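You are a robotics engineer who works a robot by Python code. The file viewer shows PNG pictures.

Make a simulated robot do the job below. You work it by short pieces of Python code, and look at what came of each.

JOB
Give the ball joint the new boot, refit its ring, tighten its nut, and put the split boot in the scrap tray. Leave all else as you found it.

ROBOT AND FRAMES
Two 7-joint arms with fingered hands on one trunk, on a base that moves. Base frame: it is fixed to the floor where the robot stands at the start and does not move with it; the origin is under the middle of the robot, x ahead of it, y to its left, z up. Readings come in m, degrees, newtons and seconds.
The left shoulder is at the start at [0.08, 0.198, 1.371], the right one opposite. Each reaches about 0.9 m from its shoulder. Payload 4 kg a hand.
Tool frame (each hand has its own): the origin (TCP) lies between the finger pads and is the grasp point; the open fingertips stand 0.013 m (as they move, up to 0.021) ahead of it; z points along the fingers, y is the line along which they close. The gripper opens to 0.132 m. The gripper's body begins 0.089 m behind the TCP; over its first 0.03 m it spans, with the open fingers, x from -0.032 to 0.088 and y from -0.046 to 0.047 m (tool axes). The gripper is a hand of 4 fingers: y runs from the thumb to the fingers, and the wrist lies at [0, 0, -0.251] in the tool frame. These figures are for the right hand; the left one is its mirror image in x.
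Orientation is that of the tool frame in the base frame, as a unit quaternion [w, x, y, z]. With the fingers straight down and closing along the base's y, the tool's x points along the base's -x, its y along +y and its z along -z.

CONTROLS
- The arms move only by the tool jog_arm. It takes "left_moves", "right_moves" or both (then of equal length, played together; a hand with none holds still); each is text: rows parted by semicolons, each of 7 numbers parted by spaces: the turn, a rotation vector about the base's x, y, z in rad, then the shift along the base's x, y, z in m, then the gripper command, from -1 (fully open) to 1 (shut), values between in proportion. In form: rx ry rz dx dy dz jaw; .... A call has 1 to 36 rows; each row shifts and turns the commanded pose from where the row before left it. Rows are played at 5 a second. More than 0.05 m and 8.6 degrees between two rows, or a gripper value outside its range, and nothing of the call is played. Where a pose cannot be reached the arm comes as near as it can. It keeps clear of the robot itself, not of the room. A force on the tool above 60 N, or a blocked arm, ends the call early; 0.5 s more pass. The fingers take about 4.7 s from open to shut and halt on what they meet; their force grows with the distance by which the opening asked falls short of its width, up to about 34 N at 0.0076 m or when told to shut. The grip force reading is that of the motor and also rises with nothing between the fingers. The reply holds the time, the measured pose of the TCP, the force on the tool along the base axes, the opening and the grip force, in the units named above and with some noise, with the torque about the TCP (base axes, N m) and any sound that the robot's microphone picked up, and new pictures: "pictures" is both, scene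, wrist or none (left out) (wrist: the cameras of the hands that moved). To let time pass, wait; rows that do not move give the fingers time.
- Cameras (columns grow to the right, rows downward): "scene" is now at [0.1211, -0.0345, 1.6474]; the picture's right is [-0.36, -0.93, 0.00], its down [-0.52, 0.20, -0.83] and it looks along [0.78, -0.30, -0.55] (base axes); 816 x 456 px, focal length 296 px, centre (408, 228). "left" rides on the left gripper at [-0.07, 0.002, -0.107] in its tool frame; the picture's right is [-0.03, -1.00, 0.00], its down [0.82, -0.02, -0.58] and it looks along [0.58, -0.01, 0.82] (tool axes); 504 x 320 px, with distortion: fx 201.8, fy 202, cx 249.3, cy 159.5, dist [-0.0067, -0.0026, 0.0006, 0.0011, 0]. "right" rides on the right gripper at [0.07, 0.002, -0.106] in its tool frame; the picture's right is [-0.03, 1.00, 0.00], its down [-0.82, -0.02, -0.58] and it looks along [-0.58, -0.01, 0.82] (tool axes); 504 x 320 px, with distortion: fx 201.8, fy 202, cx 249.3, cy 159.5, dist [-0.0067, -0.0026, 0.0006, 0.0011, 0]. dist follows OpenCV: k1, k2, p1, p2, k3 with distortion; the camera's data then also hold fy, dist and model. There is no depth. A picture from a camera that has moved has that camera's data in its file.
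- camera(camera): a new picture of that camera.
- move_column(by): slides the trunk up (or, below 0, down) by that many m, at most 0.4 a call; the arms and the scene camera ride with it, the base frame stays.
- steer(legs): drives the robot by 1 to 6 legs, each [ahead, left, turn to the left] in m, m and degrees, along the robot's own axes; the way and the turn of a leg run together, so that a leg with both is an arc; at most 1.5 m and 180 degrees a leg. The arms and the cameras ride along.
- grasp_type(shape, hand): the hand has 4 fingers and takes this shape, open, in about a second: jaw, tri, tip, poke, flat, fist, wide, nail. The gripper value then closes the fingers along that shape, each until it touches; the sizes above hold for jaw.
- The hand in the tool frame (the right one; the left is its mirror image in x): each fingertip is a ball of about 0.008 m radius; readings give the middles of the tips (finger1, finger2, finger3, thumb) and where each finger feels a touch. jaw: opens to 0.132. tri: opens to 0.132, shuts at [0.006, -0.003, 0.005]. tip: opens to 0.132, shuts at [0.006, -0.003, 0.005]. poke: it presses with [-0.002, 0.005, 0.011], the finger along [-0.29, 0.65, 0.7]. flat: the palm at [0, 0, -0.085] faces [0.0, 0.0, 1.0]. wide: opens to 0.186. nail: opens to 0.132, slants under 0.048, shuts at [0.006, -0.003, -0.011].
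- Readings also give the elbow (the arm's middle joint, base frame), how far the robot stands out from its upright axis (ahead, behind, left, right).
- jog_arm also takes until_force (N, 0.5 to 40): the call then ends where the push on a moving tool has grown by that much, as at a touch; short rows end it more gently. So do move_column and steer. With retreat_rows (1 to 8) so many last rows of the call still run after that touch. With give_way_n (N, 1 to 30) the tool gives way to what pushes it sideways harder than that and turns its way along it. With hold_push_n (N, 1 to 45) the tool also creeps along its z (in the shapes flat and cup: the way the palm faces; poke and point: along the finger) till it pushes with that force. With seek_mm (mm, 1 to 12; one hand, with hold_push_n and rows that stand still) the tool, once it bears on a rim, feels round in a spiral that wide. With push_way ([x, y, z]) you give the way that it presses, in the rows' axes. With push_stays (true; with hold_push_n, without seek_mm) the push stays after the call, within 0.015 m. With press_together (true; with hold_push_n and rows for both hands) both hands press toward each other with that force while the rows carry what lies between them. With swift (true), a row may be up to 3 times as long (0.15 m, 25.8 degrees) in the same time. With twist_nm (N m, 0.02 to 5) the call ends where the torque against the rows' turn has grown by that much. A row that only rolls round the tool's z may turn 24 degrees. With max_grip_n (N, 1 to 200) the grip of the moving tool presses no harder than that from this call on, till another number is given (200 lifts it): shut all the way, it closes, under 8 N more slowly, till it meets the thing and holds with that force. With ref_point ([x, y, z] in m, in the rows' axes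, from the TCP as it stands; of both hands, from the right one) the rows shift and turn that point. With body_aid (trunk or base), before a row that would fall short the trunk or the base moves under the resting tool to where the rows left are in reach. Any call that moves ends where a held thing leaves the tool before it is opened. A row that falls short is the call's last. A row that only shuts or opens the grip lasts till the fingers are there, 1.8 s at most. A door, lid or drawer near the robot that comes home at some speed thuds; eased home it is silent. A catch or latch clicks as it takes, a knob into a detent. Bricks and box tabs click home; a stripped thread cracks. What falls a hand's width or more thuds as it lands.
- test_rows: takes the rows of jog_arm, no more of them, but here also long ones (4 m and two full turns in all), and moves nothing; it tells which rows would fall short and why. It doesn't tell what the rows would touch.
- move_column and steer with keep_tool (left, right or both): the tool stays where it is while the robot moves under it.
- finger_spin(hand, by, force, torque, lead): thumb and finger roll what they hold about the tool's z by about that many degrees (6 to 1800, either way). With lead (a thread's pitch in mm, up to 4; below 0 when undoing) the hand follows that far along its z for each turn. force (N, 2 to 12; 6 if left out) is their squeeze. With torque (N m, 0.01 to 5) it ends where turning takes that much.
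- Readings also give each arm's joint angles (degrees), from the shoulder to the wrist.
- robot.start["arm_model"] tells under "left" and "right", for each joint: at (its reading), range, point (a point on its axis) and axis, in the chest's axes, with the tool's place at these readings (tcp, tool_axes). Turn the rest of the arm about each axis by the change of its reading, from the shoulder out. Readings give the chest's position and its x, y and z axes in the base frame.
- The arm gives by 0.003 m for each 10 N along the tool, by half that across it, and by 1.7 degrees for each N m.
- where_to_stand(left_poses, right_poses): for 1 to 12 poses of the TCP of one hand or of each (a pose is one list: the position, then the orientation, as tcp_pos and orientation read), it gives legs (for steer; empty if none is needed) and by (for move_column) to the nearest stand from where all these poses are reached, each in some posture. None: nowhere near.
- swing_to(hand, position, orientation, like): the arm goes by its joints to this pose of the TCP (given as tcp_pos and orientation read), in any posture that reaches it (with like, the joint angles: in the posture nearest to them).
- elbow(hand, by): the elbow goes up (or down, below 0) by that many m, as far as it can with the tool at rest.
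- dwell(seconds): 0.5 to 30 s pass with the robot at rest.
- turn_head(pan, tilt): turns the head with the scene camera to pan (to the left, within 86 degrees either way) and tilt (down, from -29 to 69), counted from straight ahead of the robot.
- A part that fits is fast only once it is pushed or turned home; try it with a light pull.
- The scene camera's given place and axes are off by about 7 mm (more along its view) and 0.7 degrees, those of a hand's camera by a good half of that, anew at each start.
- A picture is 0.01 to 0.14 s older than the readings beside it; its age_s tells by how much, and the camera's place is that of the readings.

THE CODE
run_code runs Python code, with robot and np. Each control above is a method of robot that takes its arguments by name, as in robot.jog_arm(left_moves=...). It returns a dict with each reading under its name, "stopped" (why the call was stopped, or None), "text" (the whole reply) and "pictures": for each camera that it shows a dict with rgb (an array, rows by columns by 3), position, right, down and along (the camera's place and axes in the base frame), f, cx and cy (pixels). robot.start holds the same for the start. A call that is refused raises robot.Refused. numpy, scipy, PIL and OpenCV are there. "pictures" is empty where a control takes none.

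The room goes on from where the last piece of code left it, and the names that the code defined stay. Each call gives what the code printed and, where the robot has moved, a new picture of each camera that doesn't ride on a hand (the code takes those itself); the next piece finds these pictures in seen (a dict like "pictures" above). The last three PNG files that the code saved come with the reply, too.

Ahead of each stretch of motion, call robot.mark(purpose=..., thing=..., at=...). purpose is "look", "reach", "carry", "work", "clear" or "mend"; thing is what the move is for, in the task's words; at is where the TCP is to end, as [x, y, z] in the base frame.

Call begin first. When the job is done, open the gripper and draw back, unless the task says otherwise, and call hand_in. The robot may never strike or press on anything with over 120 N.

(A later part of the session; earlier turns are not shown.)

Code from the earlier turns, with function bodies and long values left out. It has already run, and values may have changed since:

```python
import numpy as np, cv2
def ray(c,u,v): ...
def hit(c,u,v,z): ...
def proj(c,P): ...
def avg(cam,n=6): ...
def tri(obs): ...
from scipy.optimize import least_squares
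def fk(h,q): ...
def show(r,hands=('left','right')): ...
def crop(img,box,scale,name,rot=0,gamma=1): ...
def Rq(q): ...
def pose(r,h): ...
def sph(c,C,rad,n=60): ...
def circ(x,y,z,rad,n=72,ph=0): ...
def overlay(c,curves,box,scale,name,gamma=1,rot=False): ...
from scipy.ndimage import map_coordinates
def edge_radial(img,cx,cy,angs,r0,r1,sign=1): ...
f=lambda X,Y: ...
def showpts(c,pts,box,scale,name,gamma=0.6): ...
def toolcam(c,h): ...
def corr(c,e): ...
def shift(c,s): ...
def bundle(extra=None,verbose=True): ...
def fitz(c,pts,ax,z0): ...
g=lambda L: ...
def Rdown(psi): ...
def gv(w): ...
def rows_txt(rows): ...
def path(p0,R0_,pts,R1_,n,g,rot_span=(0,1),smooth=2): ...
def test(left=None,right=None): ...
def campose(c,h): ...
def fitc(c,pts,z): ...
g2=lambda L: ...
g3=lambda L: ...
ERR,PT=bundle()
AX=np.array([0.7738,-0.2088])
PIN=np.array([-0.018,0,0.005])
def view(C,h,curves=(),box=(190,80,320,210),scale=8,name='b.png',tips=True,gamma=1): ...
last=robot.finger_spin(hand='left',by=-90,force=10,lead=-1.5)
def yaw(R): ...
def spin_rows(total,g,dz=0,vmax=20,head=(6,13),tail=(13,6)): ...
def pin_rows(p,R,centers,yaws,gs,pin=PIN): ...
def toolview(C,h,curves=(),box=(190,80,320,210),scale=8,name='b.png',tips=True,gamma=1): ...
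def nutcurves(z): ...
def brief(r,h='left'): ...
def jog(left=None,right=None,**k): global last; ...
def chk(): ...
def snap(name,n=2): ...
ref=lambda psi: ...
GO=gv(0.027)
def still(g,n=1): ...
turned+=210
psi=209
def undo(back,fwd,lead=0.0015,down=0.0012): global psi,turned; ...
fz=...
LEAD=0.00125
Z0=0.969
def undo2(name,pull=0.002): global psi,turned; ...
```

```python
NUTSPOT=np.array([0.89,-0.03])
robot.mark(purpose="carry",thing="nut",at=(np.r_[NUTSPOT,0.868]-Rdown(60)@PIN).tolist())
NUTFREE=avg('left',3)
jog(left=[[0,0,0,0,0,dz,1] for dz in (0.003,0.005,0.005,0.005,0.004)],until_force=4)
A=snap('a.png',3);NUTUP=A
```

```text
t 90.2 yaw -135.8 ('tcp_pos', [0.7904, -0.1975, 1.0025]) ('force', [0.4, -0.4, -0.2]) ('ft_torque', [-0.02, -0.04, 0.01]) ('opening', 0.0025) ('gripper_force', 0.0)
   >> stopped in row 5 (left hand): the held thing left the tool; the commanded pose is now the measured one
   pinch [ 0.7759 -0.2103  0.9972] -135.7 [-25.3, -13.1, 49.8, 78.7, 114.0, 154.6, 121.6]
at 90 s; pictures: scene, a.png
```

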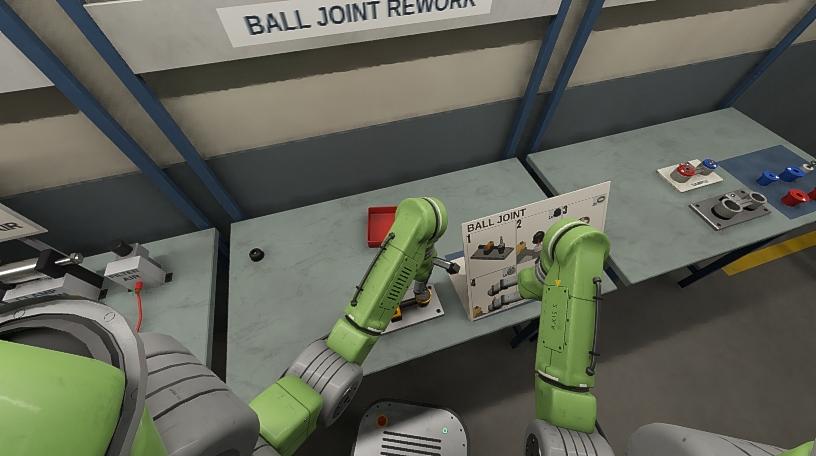

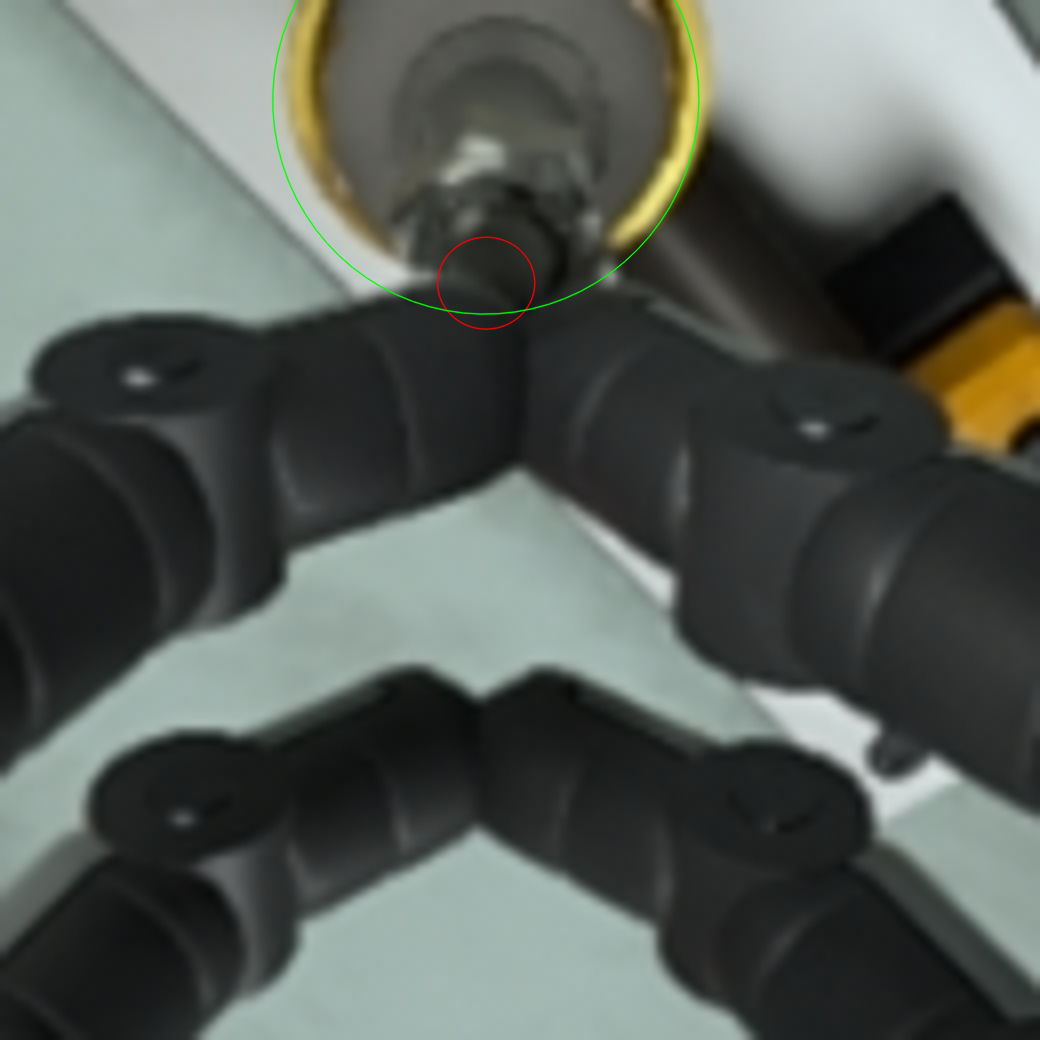

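```python
A=avg('left',6)
def ringcenter(C,h,z=0.9346,guess=None):
    c=corr(C,ERR[h]);im=C['rgb'].astype(float)
    ye=(im[...,0]+im[...,1])/2-im[...,2];ye=ye/(im.mean(2)+15)
    g=AX if guess is None else guess;Q=[]
    for a in np.radians(np.arange(0,360,6)):
        rs=np.arange(0.016,0.028,0.0002);P=np.stack([g[0]+rs*np.cos(a),g[1]+rs*np.sin(a),z+0*rs],1)
        uv=proj(c,P);v=map_coordinates(ye,[uv[:,1]-.5,uv[:,0]-.5],order=1);w=np.clip(v-0.3,0,None)*map_coordinates(im.mean(2),[uv[:,1]-.5,uv[:,0]-.5],order=1)**2
        if v.max()>0.45: Q.append((P[:,:2]*w[:,None]).sum(0)/w.sum())
    Q=np.array(Q);s=least_squares(lambda x:(np.linalg.norm(Q-x[:2],axis=1)-x[2])*1000,np.r_[g,0.021],loss='soft_l1',f_scale=0.3)
    return s.x,len(Q)
for C,nm,zs in ((A,'a.png',0.004),(NUTFREE,'b.png',0.008)):
    x,n=ringcenter(C,'left');print(x,n)
    ph=np.radians(44)
    view(C,'left',[circ(*x[:2],0.9805,0.004),circ(*x[:2],0.9346,x[2]),circ(*x[:2],0.964+zs,0.0098,6,ph),circ(*x[:2],0.976+zs,0.008)],box=(215,65,295,155),scale=12,tips=False,name=nm,gamma=0.7)
crop(A['rgb'],(225,75,280,125),18,'c.png',gamma=0.6)
```

```text
[ 0.77334045 -0.21112563  0.02060753] 42
[ 0.77325677 -0.20974119  0.02048988] 36
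at 90 s; pictures: a.png, b.png, c.png
```

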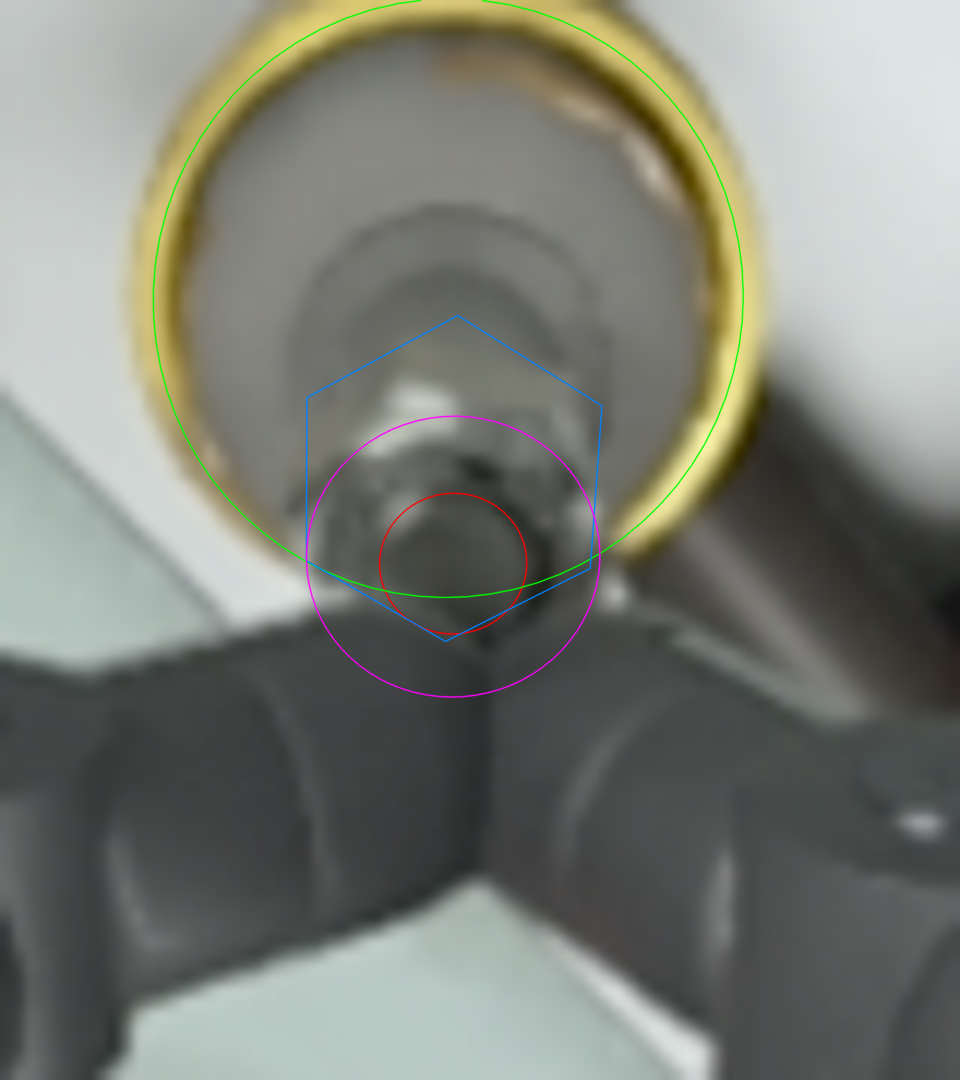

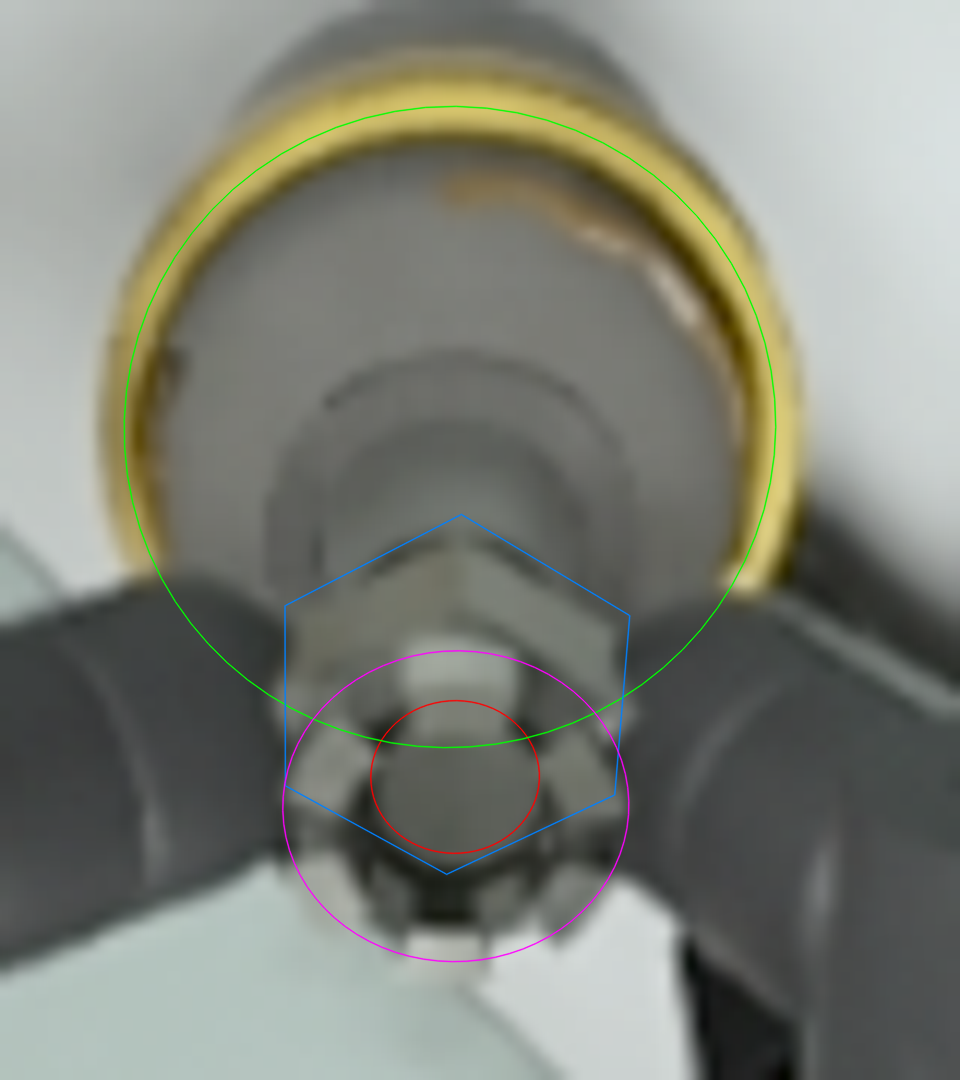

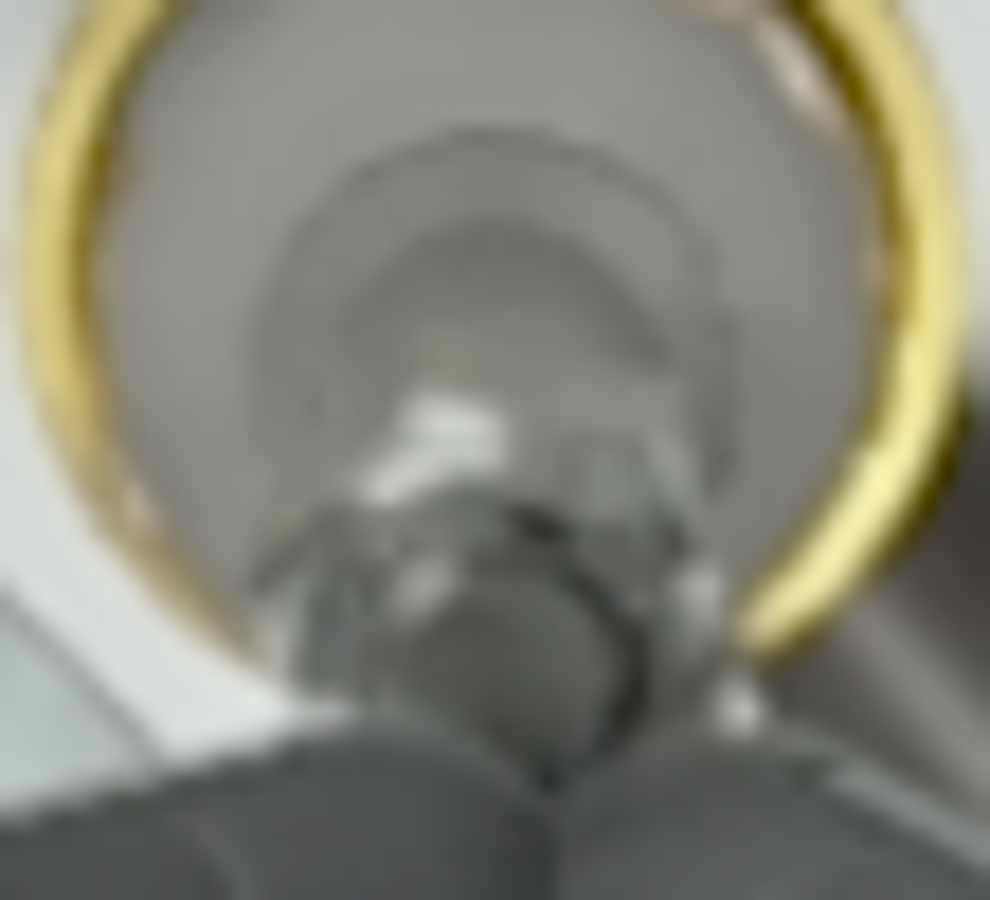

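```python
def offs(C,h='left',pin=PIN):
    p,R=campose(C,h);x,n=ringcenter(C,h);c=p+R@pin
    return np.r_[x[:2]-c[:2]],c
o,c0=offs(A);print(o,c0)
p,R=campose(A,'left');R=Rdown(yaw(R));c0=p+R@PIN
c1=np.r_[c0[:2]+o*0.8,0.9735]
cs=[c0+(c1-c0)*[wx,wx,wz] for wx,wz in ((0.2,0),(0.5,0),(0.8,0.03),(1,0.12),(1,0.3),(1,0.55),(1,0.83),(1,1))]
robot.mark(purpose="mend",thing="nut",at=(c1-Rdown(180)@PIN).tolist())
jog(left=pin_rows(p,R,cs,[219,211,203,195,187,182,180,180],[GO]*8));psi=180
B=snap('b.png',3);print(offs(B))
```

```text
[-0.00254876 -0.00077853] [ 0.77588921 -0.2103471   0.9972323 ]
t 92.1 yaw 179.9 ('tcp_pos', [0.7934, -0.2095, 0.9804]) ('force', [0.4, -0.6, 0.2]) ('ft_torque', [-0.02, 0.0, -0.02]) ('opening', 0.0263) ('gripper_force', 0.1)
   pinch [ 0.7734 -0.2106  0.9779] 179.9 [-26.0, -13.6, 53.3, 70.1, 124.7, 141.8, 88.7]
(array([1.87870017e-05, 6.09674499e-04]), array([ 0.77339166, -0.21062131,  0.97794964]))
at 92 s; pictures: scene, b.png
```

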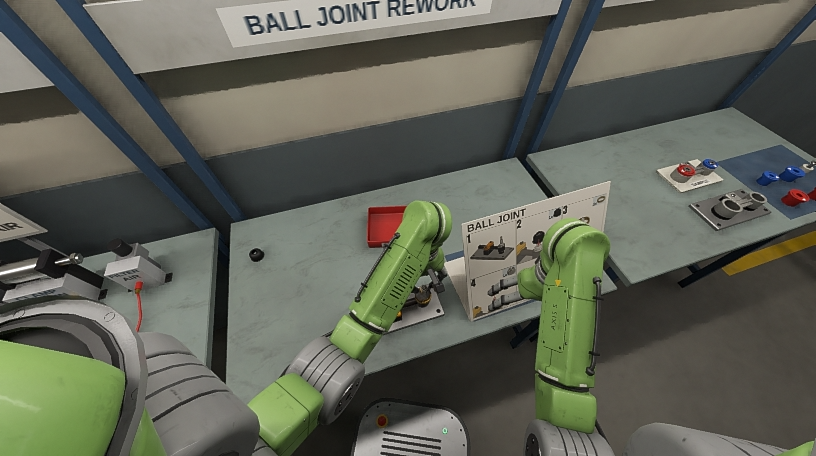

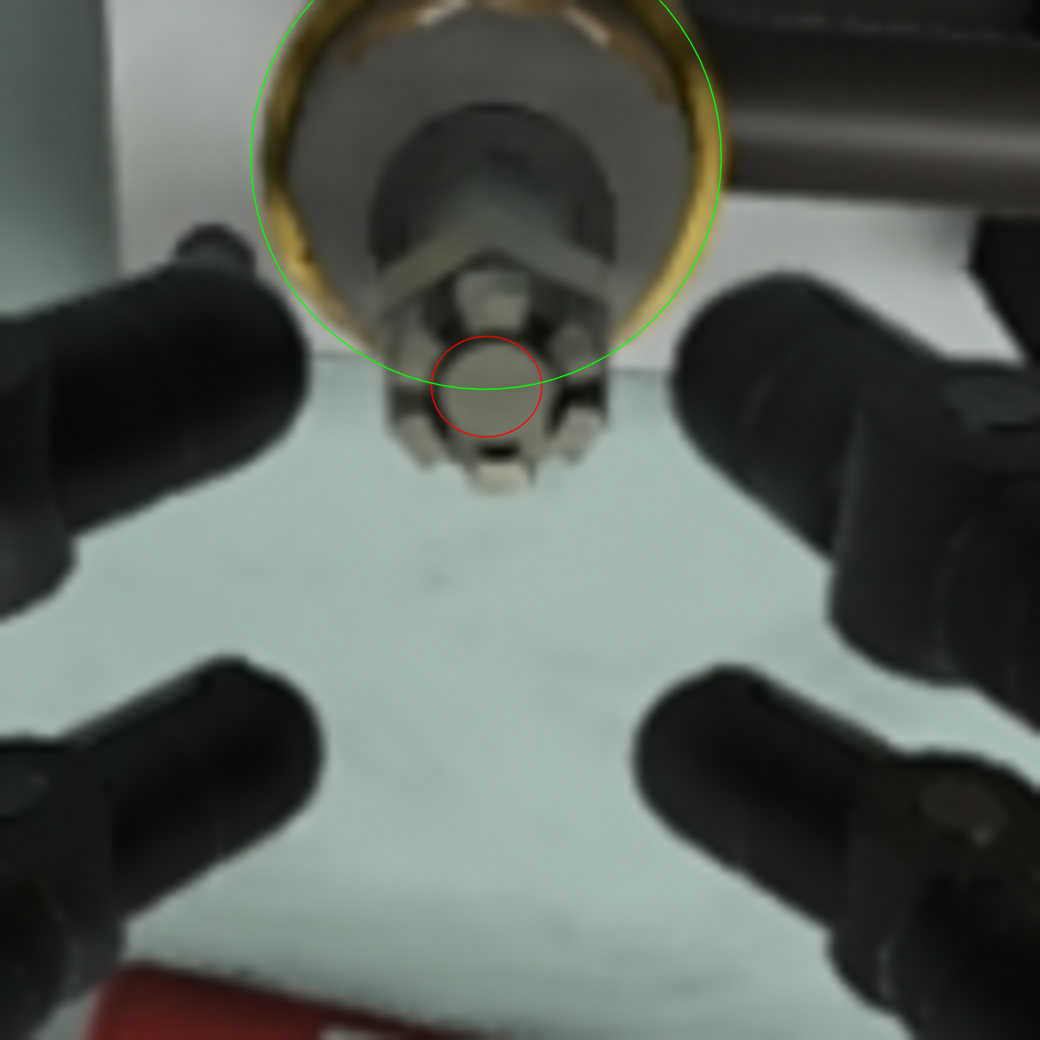

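```python
print(last['chest position'])
jog(left=[[0,0,0,0,0.0004,-0.0025,gv(0.023)],[0,0,0,0,0,-0.0012,gv(0.023)]]+still(1),max_grip_n=24)
B=snap('b.png',3);print(offs(B),last['chest position'],last['left_fingertips'])
```

```text
[0.398, -0.0291, 1.4327]
t 94.6 yaw -180.0 ('tcp_pos', [0.7929, -0.2092, 0.977]) ('force', [-0.3, 0.2, -0.3]) ('ft_torque', [0.0, -0.03, -0.01]) ('opening', 0.0099) ('gripper_force', 24.1) ('touch', [[-0.0192, 0.0081, 0.004], None, None, [-0.0183, -0.0097, 0.0038]])
   pinch [ 0.7734 -0.2101  0.9724] 180.0 [-26.0, -13.4, 52.4, 70.5, 125.4, 140.8, 89.5]
(array([0.00027923, 0.00015704]), array([ 0.77338606, -0.21012396,  0.97243947])) [0.398, -0.029, 1.4327] [[-0.0182, 0.0125, 0.0045], [0.0192, 0.0044, 0.0051], [0.0185, -0.005, 0.0042], [-0.0184, -0.014, 0.0031]]
at 95 s; pictures: scene, b.png
```

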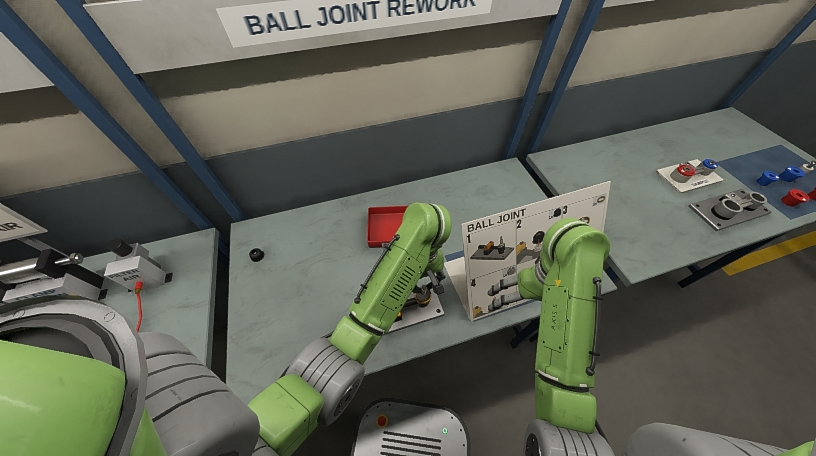

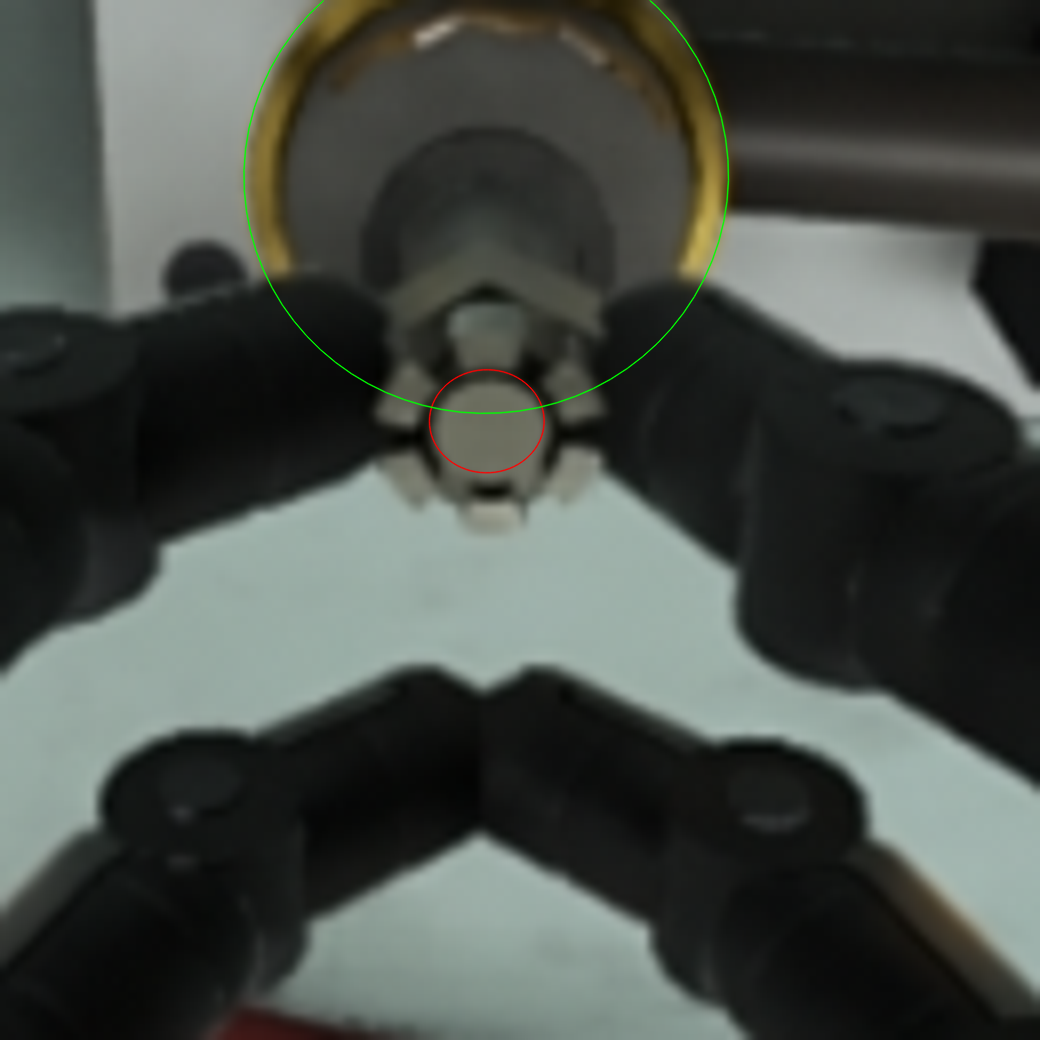

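```python
NUTREST=B
jog(left=[[0,0,np.radians(a),0,0,dz,1] for a,dz in ((5,0.001),(6,0.0015),(6,0.0015),(3,0.002))]+still(1,2),ref_point=ref(180),until_force=5);psi=200
B=snap('b.png',3);print(offs(B),last['chest position'],last['left_fingertips'])
```

```text
t 95.7 yaw -174.0 ('tcp_pos', [0.7922, -0.2068, 0.9775]) ('force', [-0.1, 0.3, 0.6]) ('ft_torque', [0.02, -0.02, -0.03]) ('opening', 0.0098) ('gripper_force', 24.5) ('touch', [[-0.0179, 0.009, 0.0031], None, None, [-0.0182, -0.0078, 0.0042]])
   >> stopped in row 3 (left hand): the force on the tool changed by as much as was asked; the commanded pose now lies on the row's line, as far along as the tool got
   pinch [ 0.7736 -0.2086  0.9731] -174.2 [-25.9, -13.3, 51.5, 71.7, 124.3, 142.1, 94.2]
(array([ 0.00025558, -0.00046711]), array([ 0.77358601, -0.20863675,  0.97313234])) [0.3979, -0.0291, 1.4328] [[-0.0182, 0.0125, 0.0045], [0.0192, 0.0044, 0.0051], [0.0185, -0.005, 0.0042], [-0.0184, -0.014, 0.0031]]
at 96 s; pictures: scene, b.png
```

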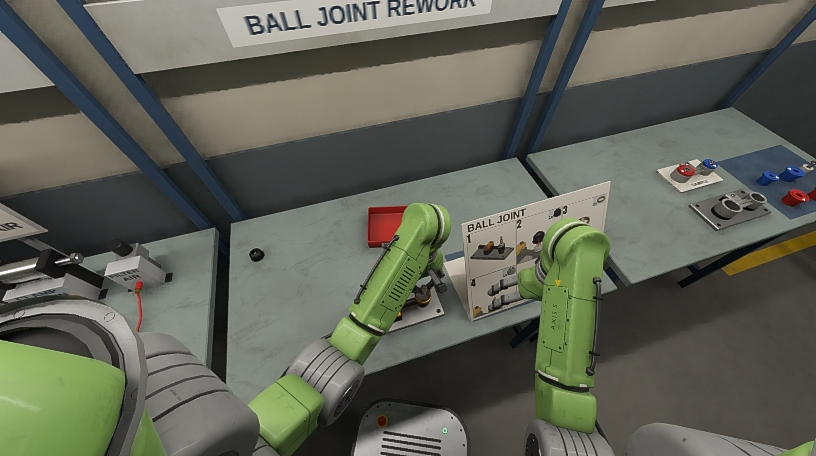

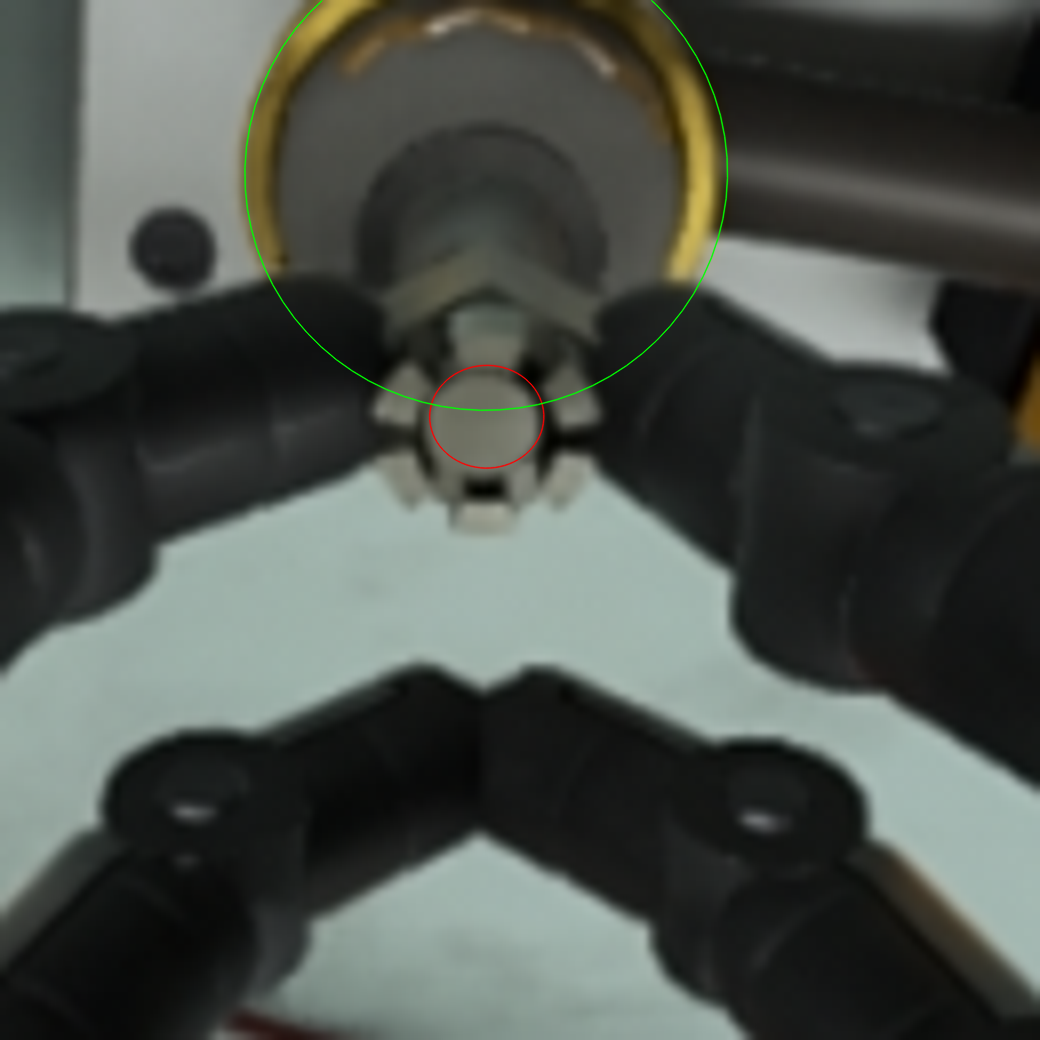

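```python
psi=186
jog(left=[[0,0,0,0,0.0003,0.0015,1]]+[[0,0,0,0,0,0.0015,1]]*3+still(1,2),until_force=8)
B=snap('b.png',3);print(offs(B),last['chest position'],last['left_fingertips'])
```

```text
t 97.1 yaw -174.0 ('tcp_pos', [0.7922, -0.2067, 0.9853]) ('force', [-0.3, -0.6, -0.6]) ('mean force', [-1.18, -0.84, 0.0]) ('ft_torque', [-0.01, -0.03, -0.02]) ('opening', 0.0098) ('gripper_force', 24.0) ('touch', [[-0.0184, 0.0091, 0.0037], None, None, [-0.0184, -0.0078, 0.0038]])
   pinch [ 0.7737 -0.209   0.9801] -174.2 [-25.8, -13.7, 53.1, 71.3, 123.0, 143.8, 92.8]
(array([-0.0002212 , -0.00076165]), array([ 0.77372018, -0.20901255,  0.98011695])) [0.3978, -0.0292, 1.4327] [[-0.0182, 0.0125, 0.0045], [0.0192, 0.0044, 0.0051], [0.0185, -0.005, 0.0042], [-0.0184, -0.014, 0.0031]]
at 97 s; pictures: scene, b.png
```

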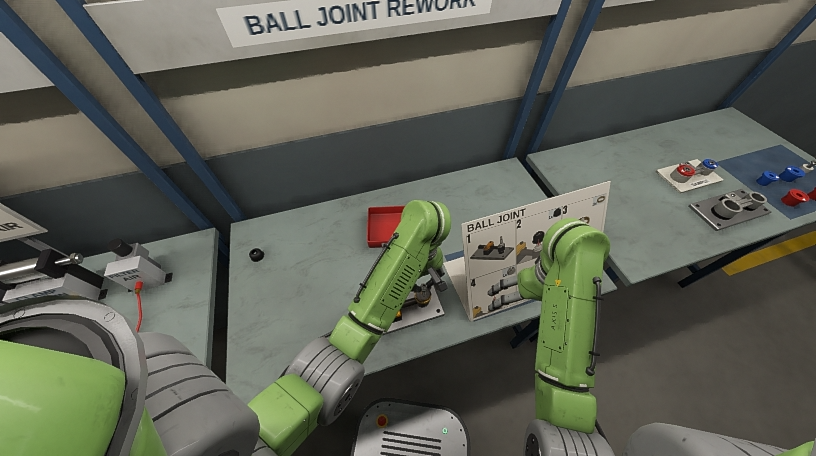

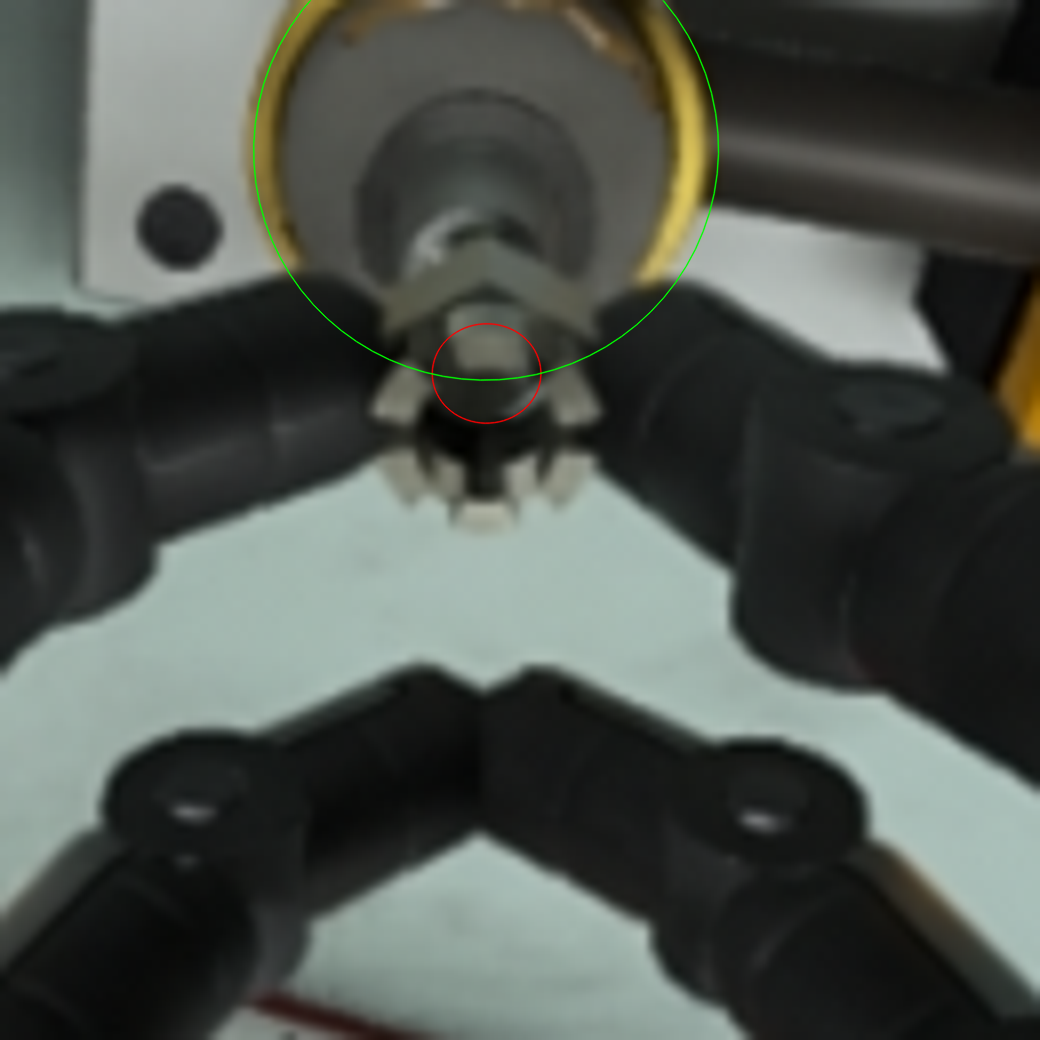

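```python
NUTMID=B
jog(left=[[0,0,0,-0.0003,-0.0003,0.0015,1]]+[[0,0,0,0,0,dz,1] for dz in (0.002,0.002,0.003,0.004)],until_force=8)
B=snap('b.png',4);print(offs(B),last['chest position'],last['left_fingertips']);NUTUP=B
```

```text
t 98.6 yaw -174.0 ('tcp_pos', [0.791, -0.2076, 0.9974]) ('force', [-1.0, -0.5, -0.3]) ('ft_torque', [0.0, 0.03, -0.03]) ('opening', 0.0098) ('gripper_force', 23.4) ('touch', [[-0.018, 0.009, 0.0035], None, None, [-0.0176, -0.0079, 0.0038]])
   pinch [ 0.7725 -0.2088  0.9932] -174.1 [-26.0, -14.5, 56.1, 70.5, 120.7, 146.8, 90.6]
(array([ 0.00080148, -0.00067918]), array([ 0.77246992, -0.20876332,  0.99319054])) [0.3979, -0.029, 1.4327] [[-0.0182, 0.0125, 0.0045], [0.0192, 0.0044, 0.0051], [0.0185, -0.005, 0.0042], [-0.0184, -0.014, 0.0031]]
at 99 s; pictures: scene, b.png
```

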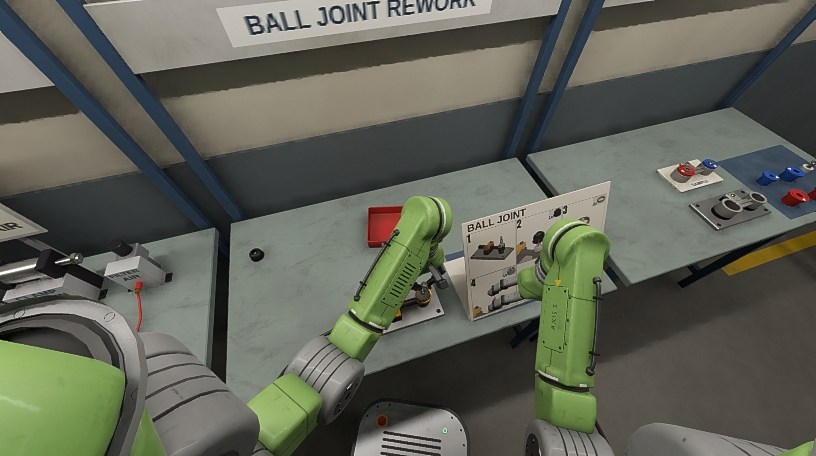

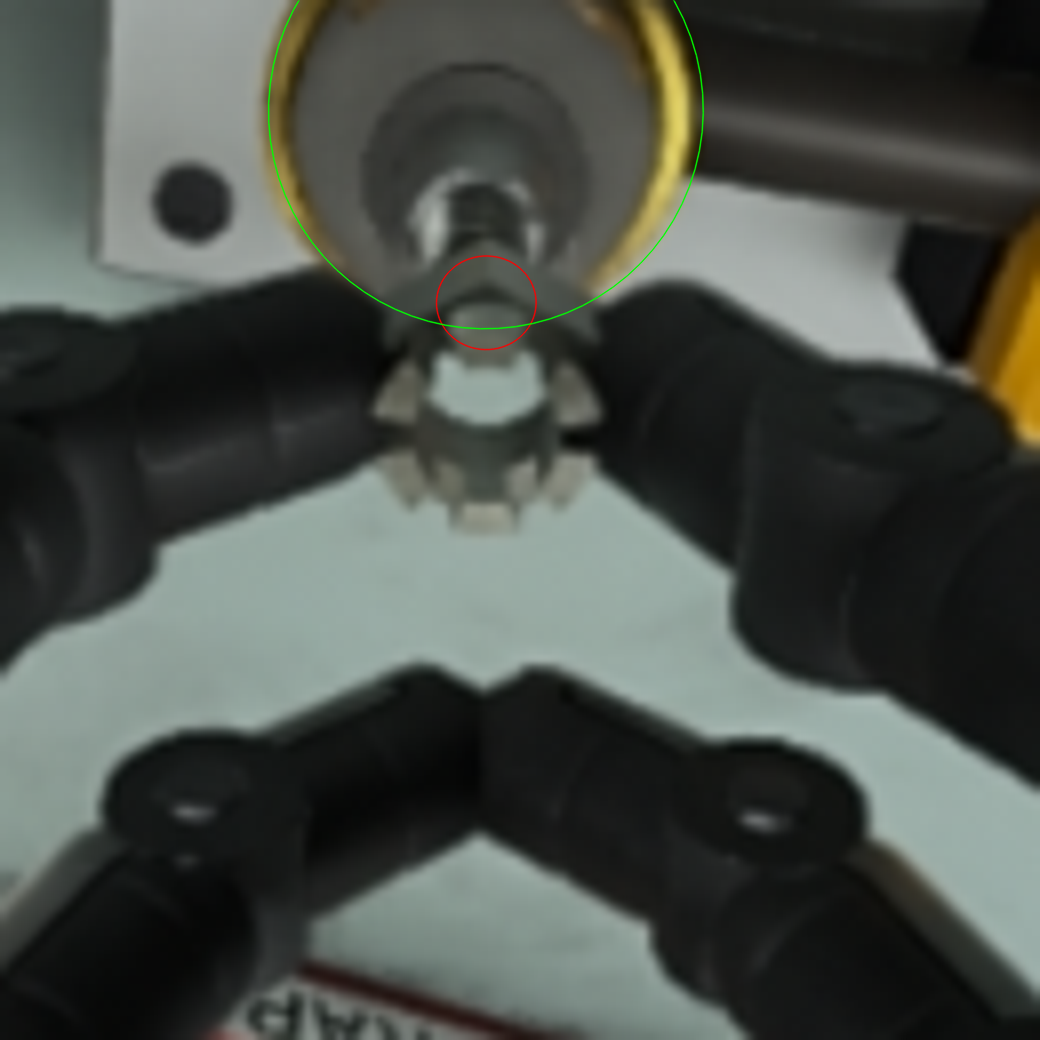

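```python
def est(h):
    C=avg(h,1);p,R=campose(C,h);p2,R2=pose(last,h);return (p+p2)/2,Rdown((yaw(R)+((yaw(R2)-yaw(R)+180)%360-180)/2))
AX=np.array([0.7738,-0.2093])
p,R=est('left');Rl=Rdown(66);tl=np.r_[NUTSPOT,0.878]-Rl@PIN
n=19
lr=path(p,R,[p+[0.012,0.02,0.014],tl+[-0.012,-0.02,0.10],tl+[0,0,0.03],tl],Rl,n,1,rot_span=(0,0.92))
pr,Rr=est('right');Rg=Rdown(-28);tr=np.r_[AX,1.005]
rr=still(gv(0.048),4)+path(pr,Rr,[[0.68,-0.285,1.018],tr],Rg,n-4,gv(0.048))
t=test(left=lr,right=rr);print(max(np.degrees(abs(r[2])) for r in lr))
if t.startswith('every'):
    robot.mark(purpose="carry",thing="nut",at=(tl-[0,0,0.01]).tolist())
    jog(left=lr,right=rr)
    A=avg('left',3);crop(A['rgb'],(0,0,504,320),2.5,'a.png')
    RB=avg('right',4);x,n=ringcenter(RB,'right');print(x,n,campose(RB,'right')[0])
    view(RB,'right',[circ(*x[:2],0.9346,x[2]),circ(*x[:2],0.9805,0.004)],box=(170,60,330,200),scale=7)
```

```text
TEST every row is in reach
left fingertips at the last pose, as now bent (base frame): [[0.88, -0.025, 0.879], [0.874, -0.061, 0.879], [0.882, -0.065, 0.88], [0.904, -0.035, 0.879]]
right fingertips at the last pose, as now bent (base frame): [[0.792, -0.135, 1.0], [0.823, -0.152, 1.0], [0.754, -0.283, 1.0], [0.722, -0.266, 1.0]]
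8.22503393162492
t 103.7 yaw 66.1 ('tcp_pos', [0.8846, -0.0451, 0.8829]) ('force', [-0.9, -0.1, 0.1]) ('ft_torque', [0.0, -0.06, -0.02]) ('opening', 0.0099) ('gripper_force', 24.5) ('touch', [[-0.0187, 0.0079, 0.0039], None, None, [-0.0192, -0.0085, 0.0034]])
t 103.7 yaw -27.9 ('tcp_pos', [0.7739, -0.207, 1.005]) ('force', [0.0, -0.2, -0.7]) ('ft_torque', [0.0, 0.02, 0.04]) ('opening', 0.0472) ('gripper_force', 0.1)
[ 0.77302073 -0.20824039  0.02073022] 42 [ 0.77267075 -0.20664969  1.00462157]
at 104 s; pictures: scene, a.png, b.png
```

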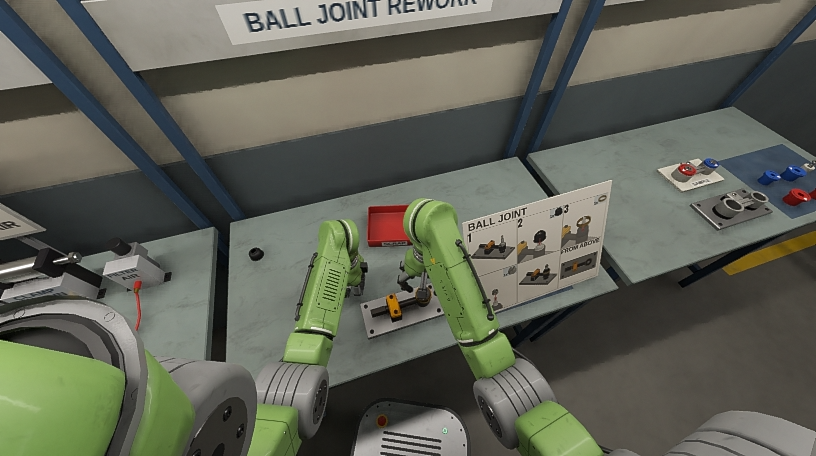

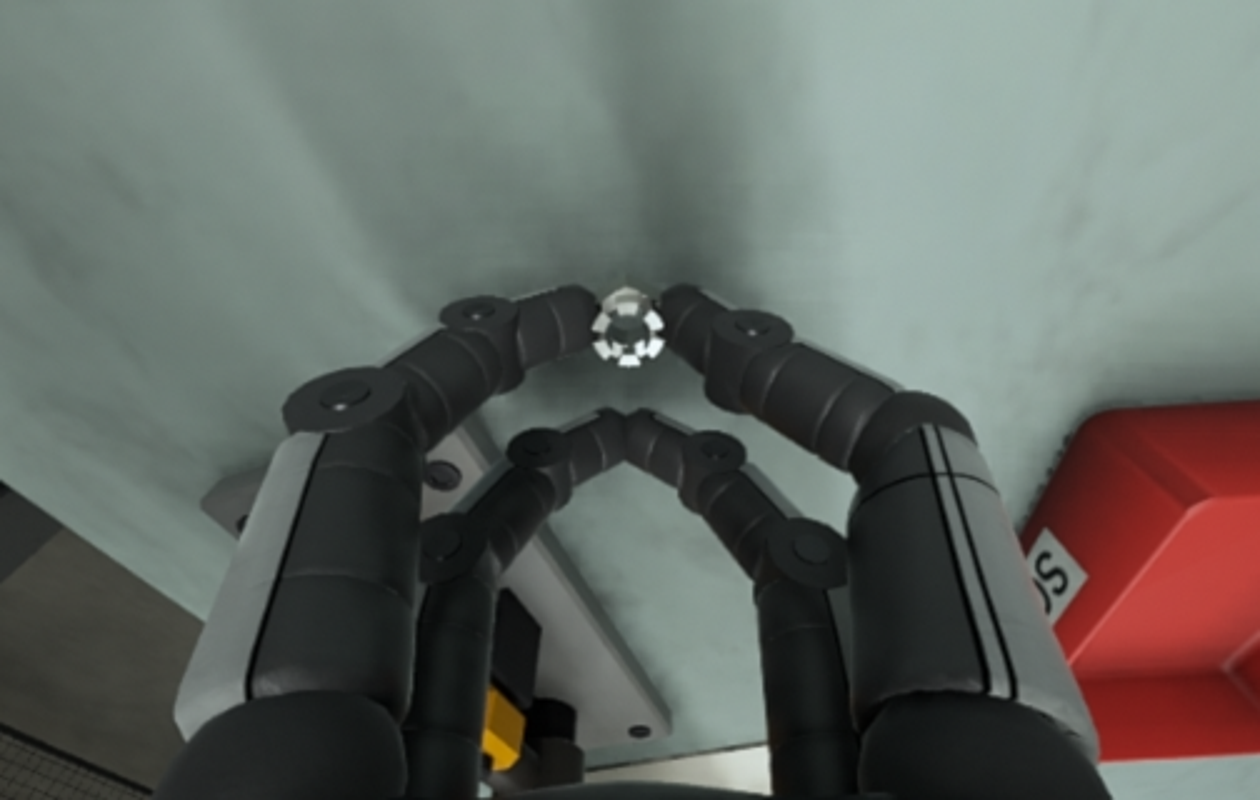

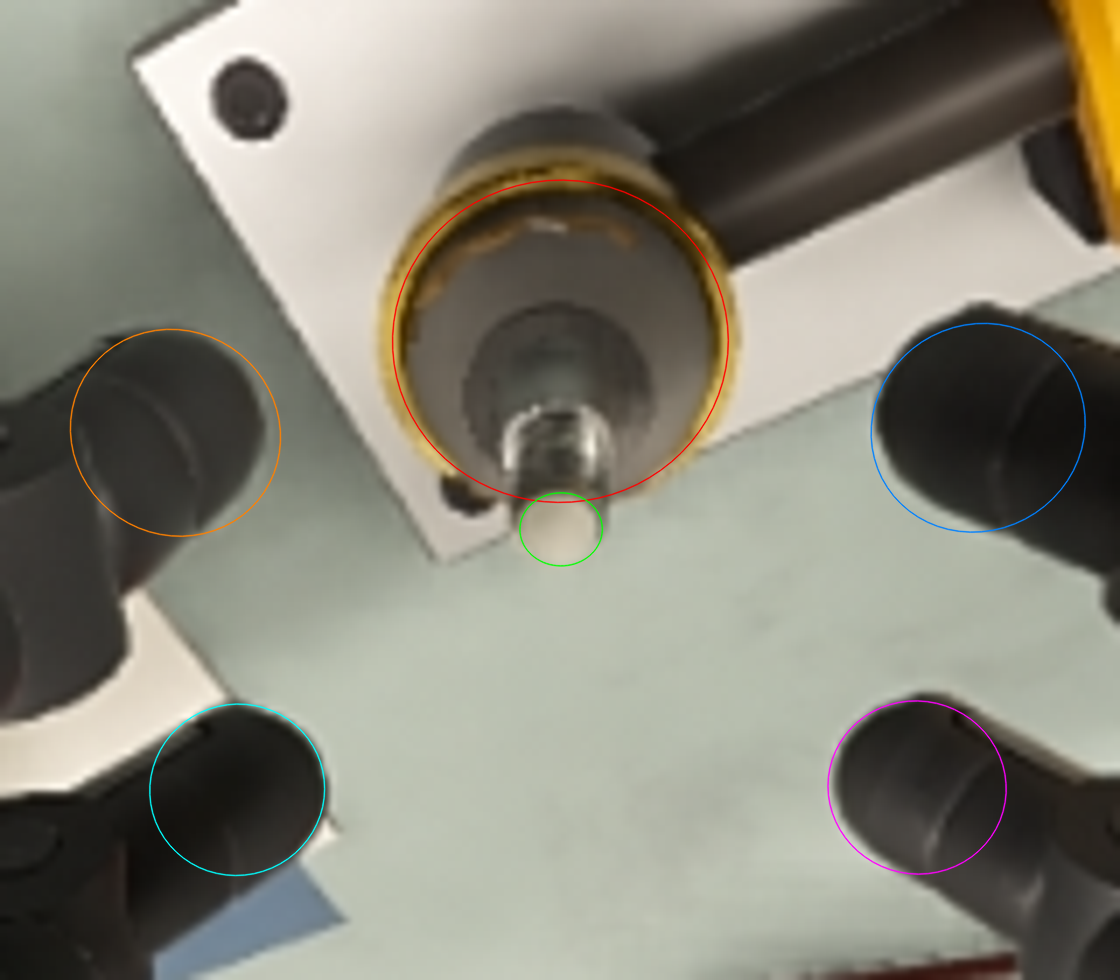

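```python
jog(left=[[0,0,0,0,0,-dz,1] for dz in (0.004,0.003,0.002,0.0015,0.0015,0.0015,0.0015,0.0015,0.0015)],until_force=2.5)
print(last['left_fingertips'])
A=avg('left',3);print(campose(A,'left')[0]);toolview(A,'left',tips=False,name='a.png')
```

```text
t 105.3 yaw 66.1 ('tcp_pos', [0.8854, -0.0455, 0.873]) ('force', [-0.4, 0.3, 0.3]) ('ft_torque', [0.04, 0.01, 0.01]) ('opening', 0.0098) ('gripper_force', 24.2) ('touch', [[-0.0178, 0.0079, 0.0041], None, None, [-0.0185, -0.0092, 0.0041]])
   >> stopped in row 5 (left hand): the force on the tool changed by as much as was asked; the commanded pose now lies on the row's line, as far along as the tool got
[[-0.0182, 0.0125, 0.0045], [0.0192, 0.0044, 0.0051], [0.0185, -0.005, 0.0042], [-0.0184, -0.0122, 0.0036]]
[ 0.8833415  -0.04390022  0.87346159]
at 105 s; pictures: scene, a.png
```

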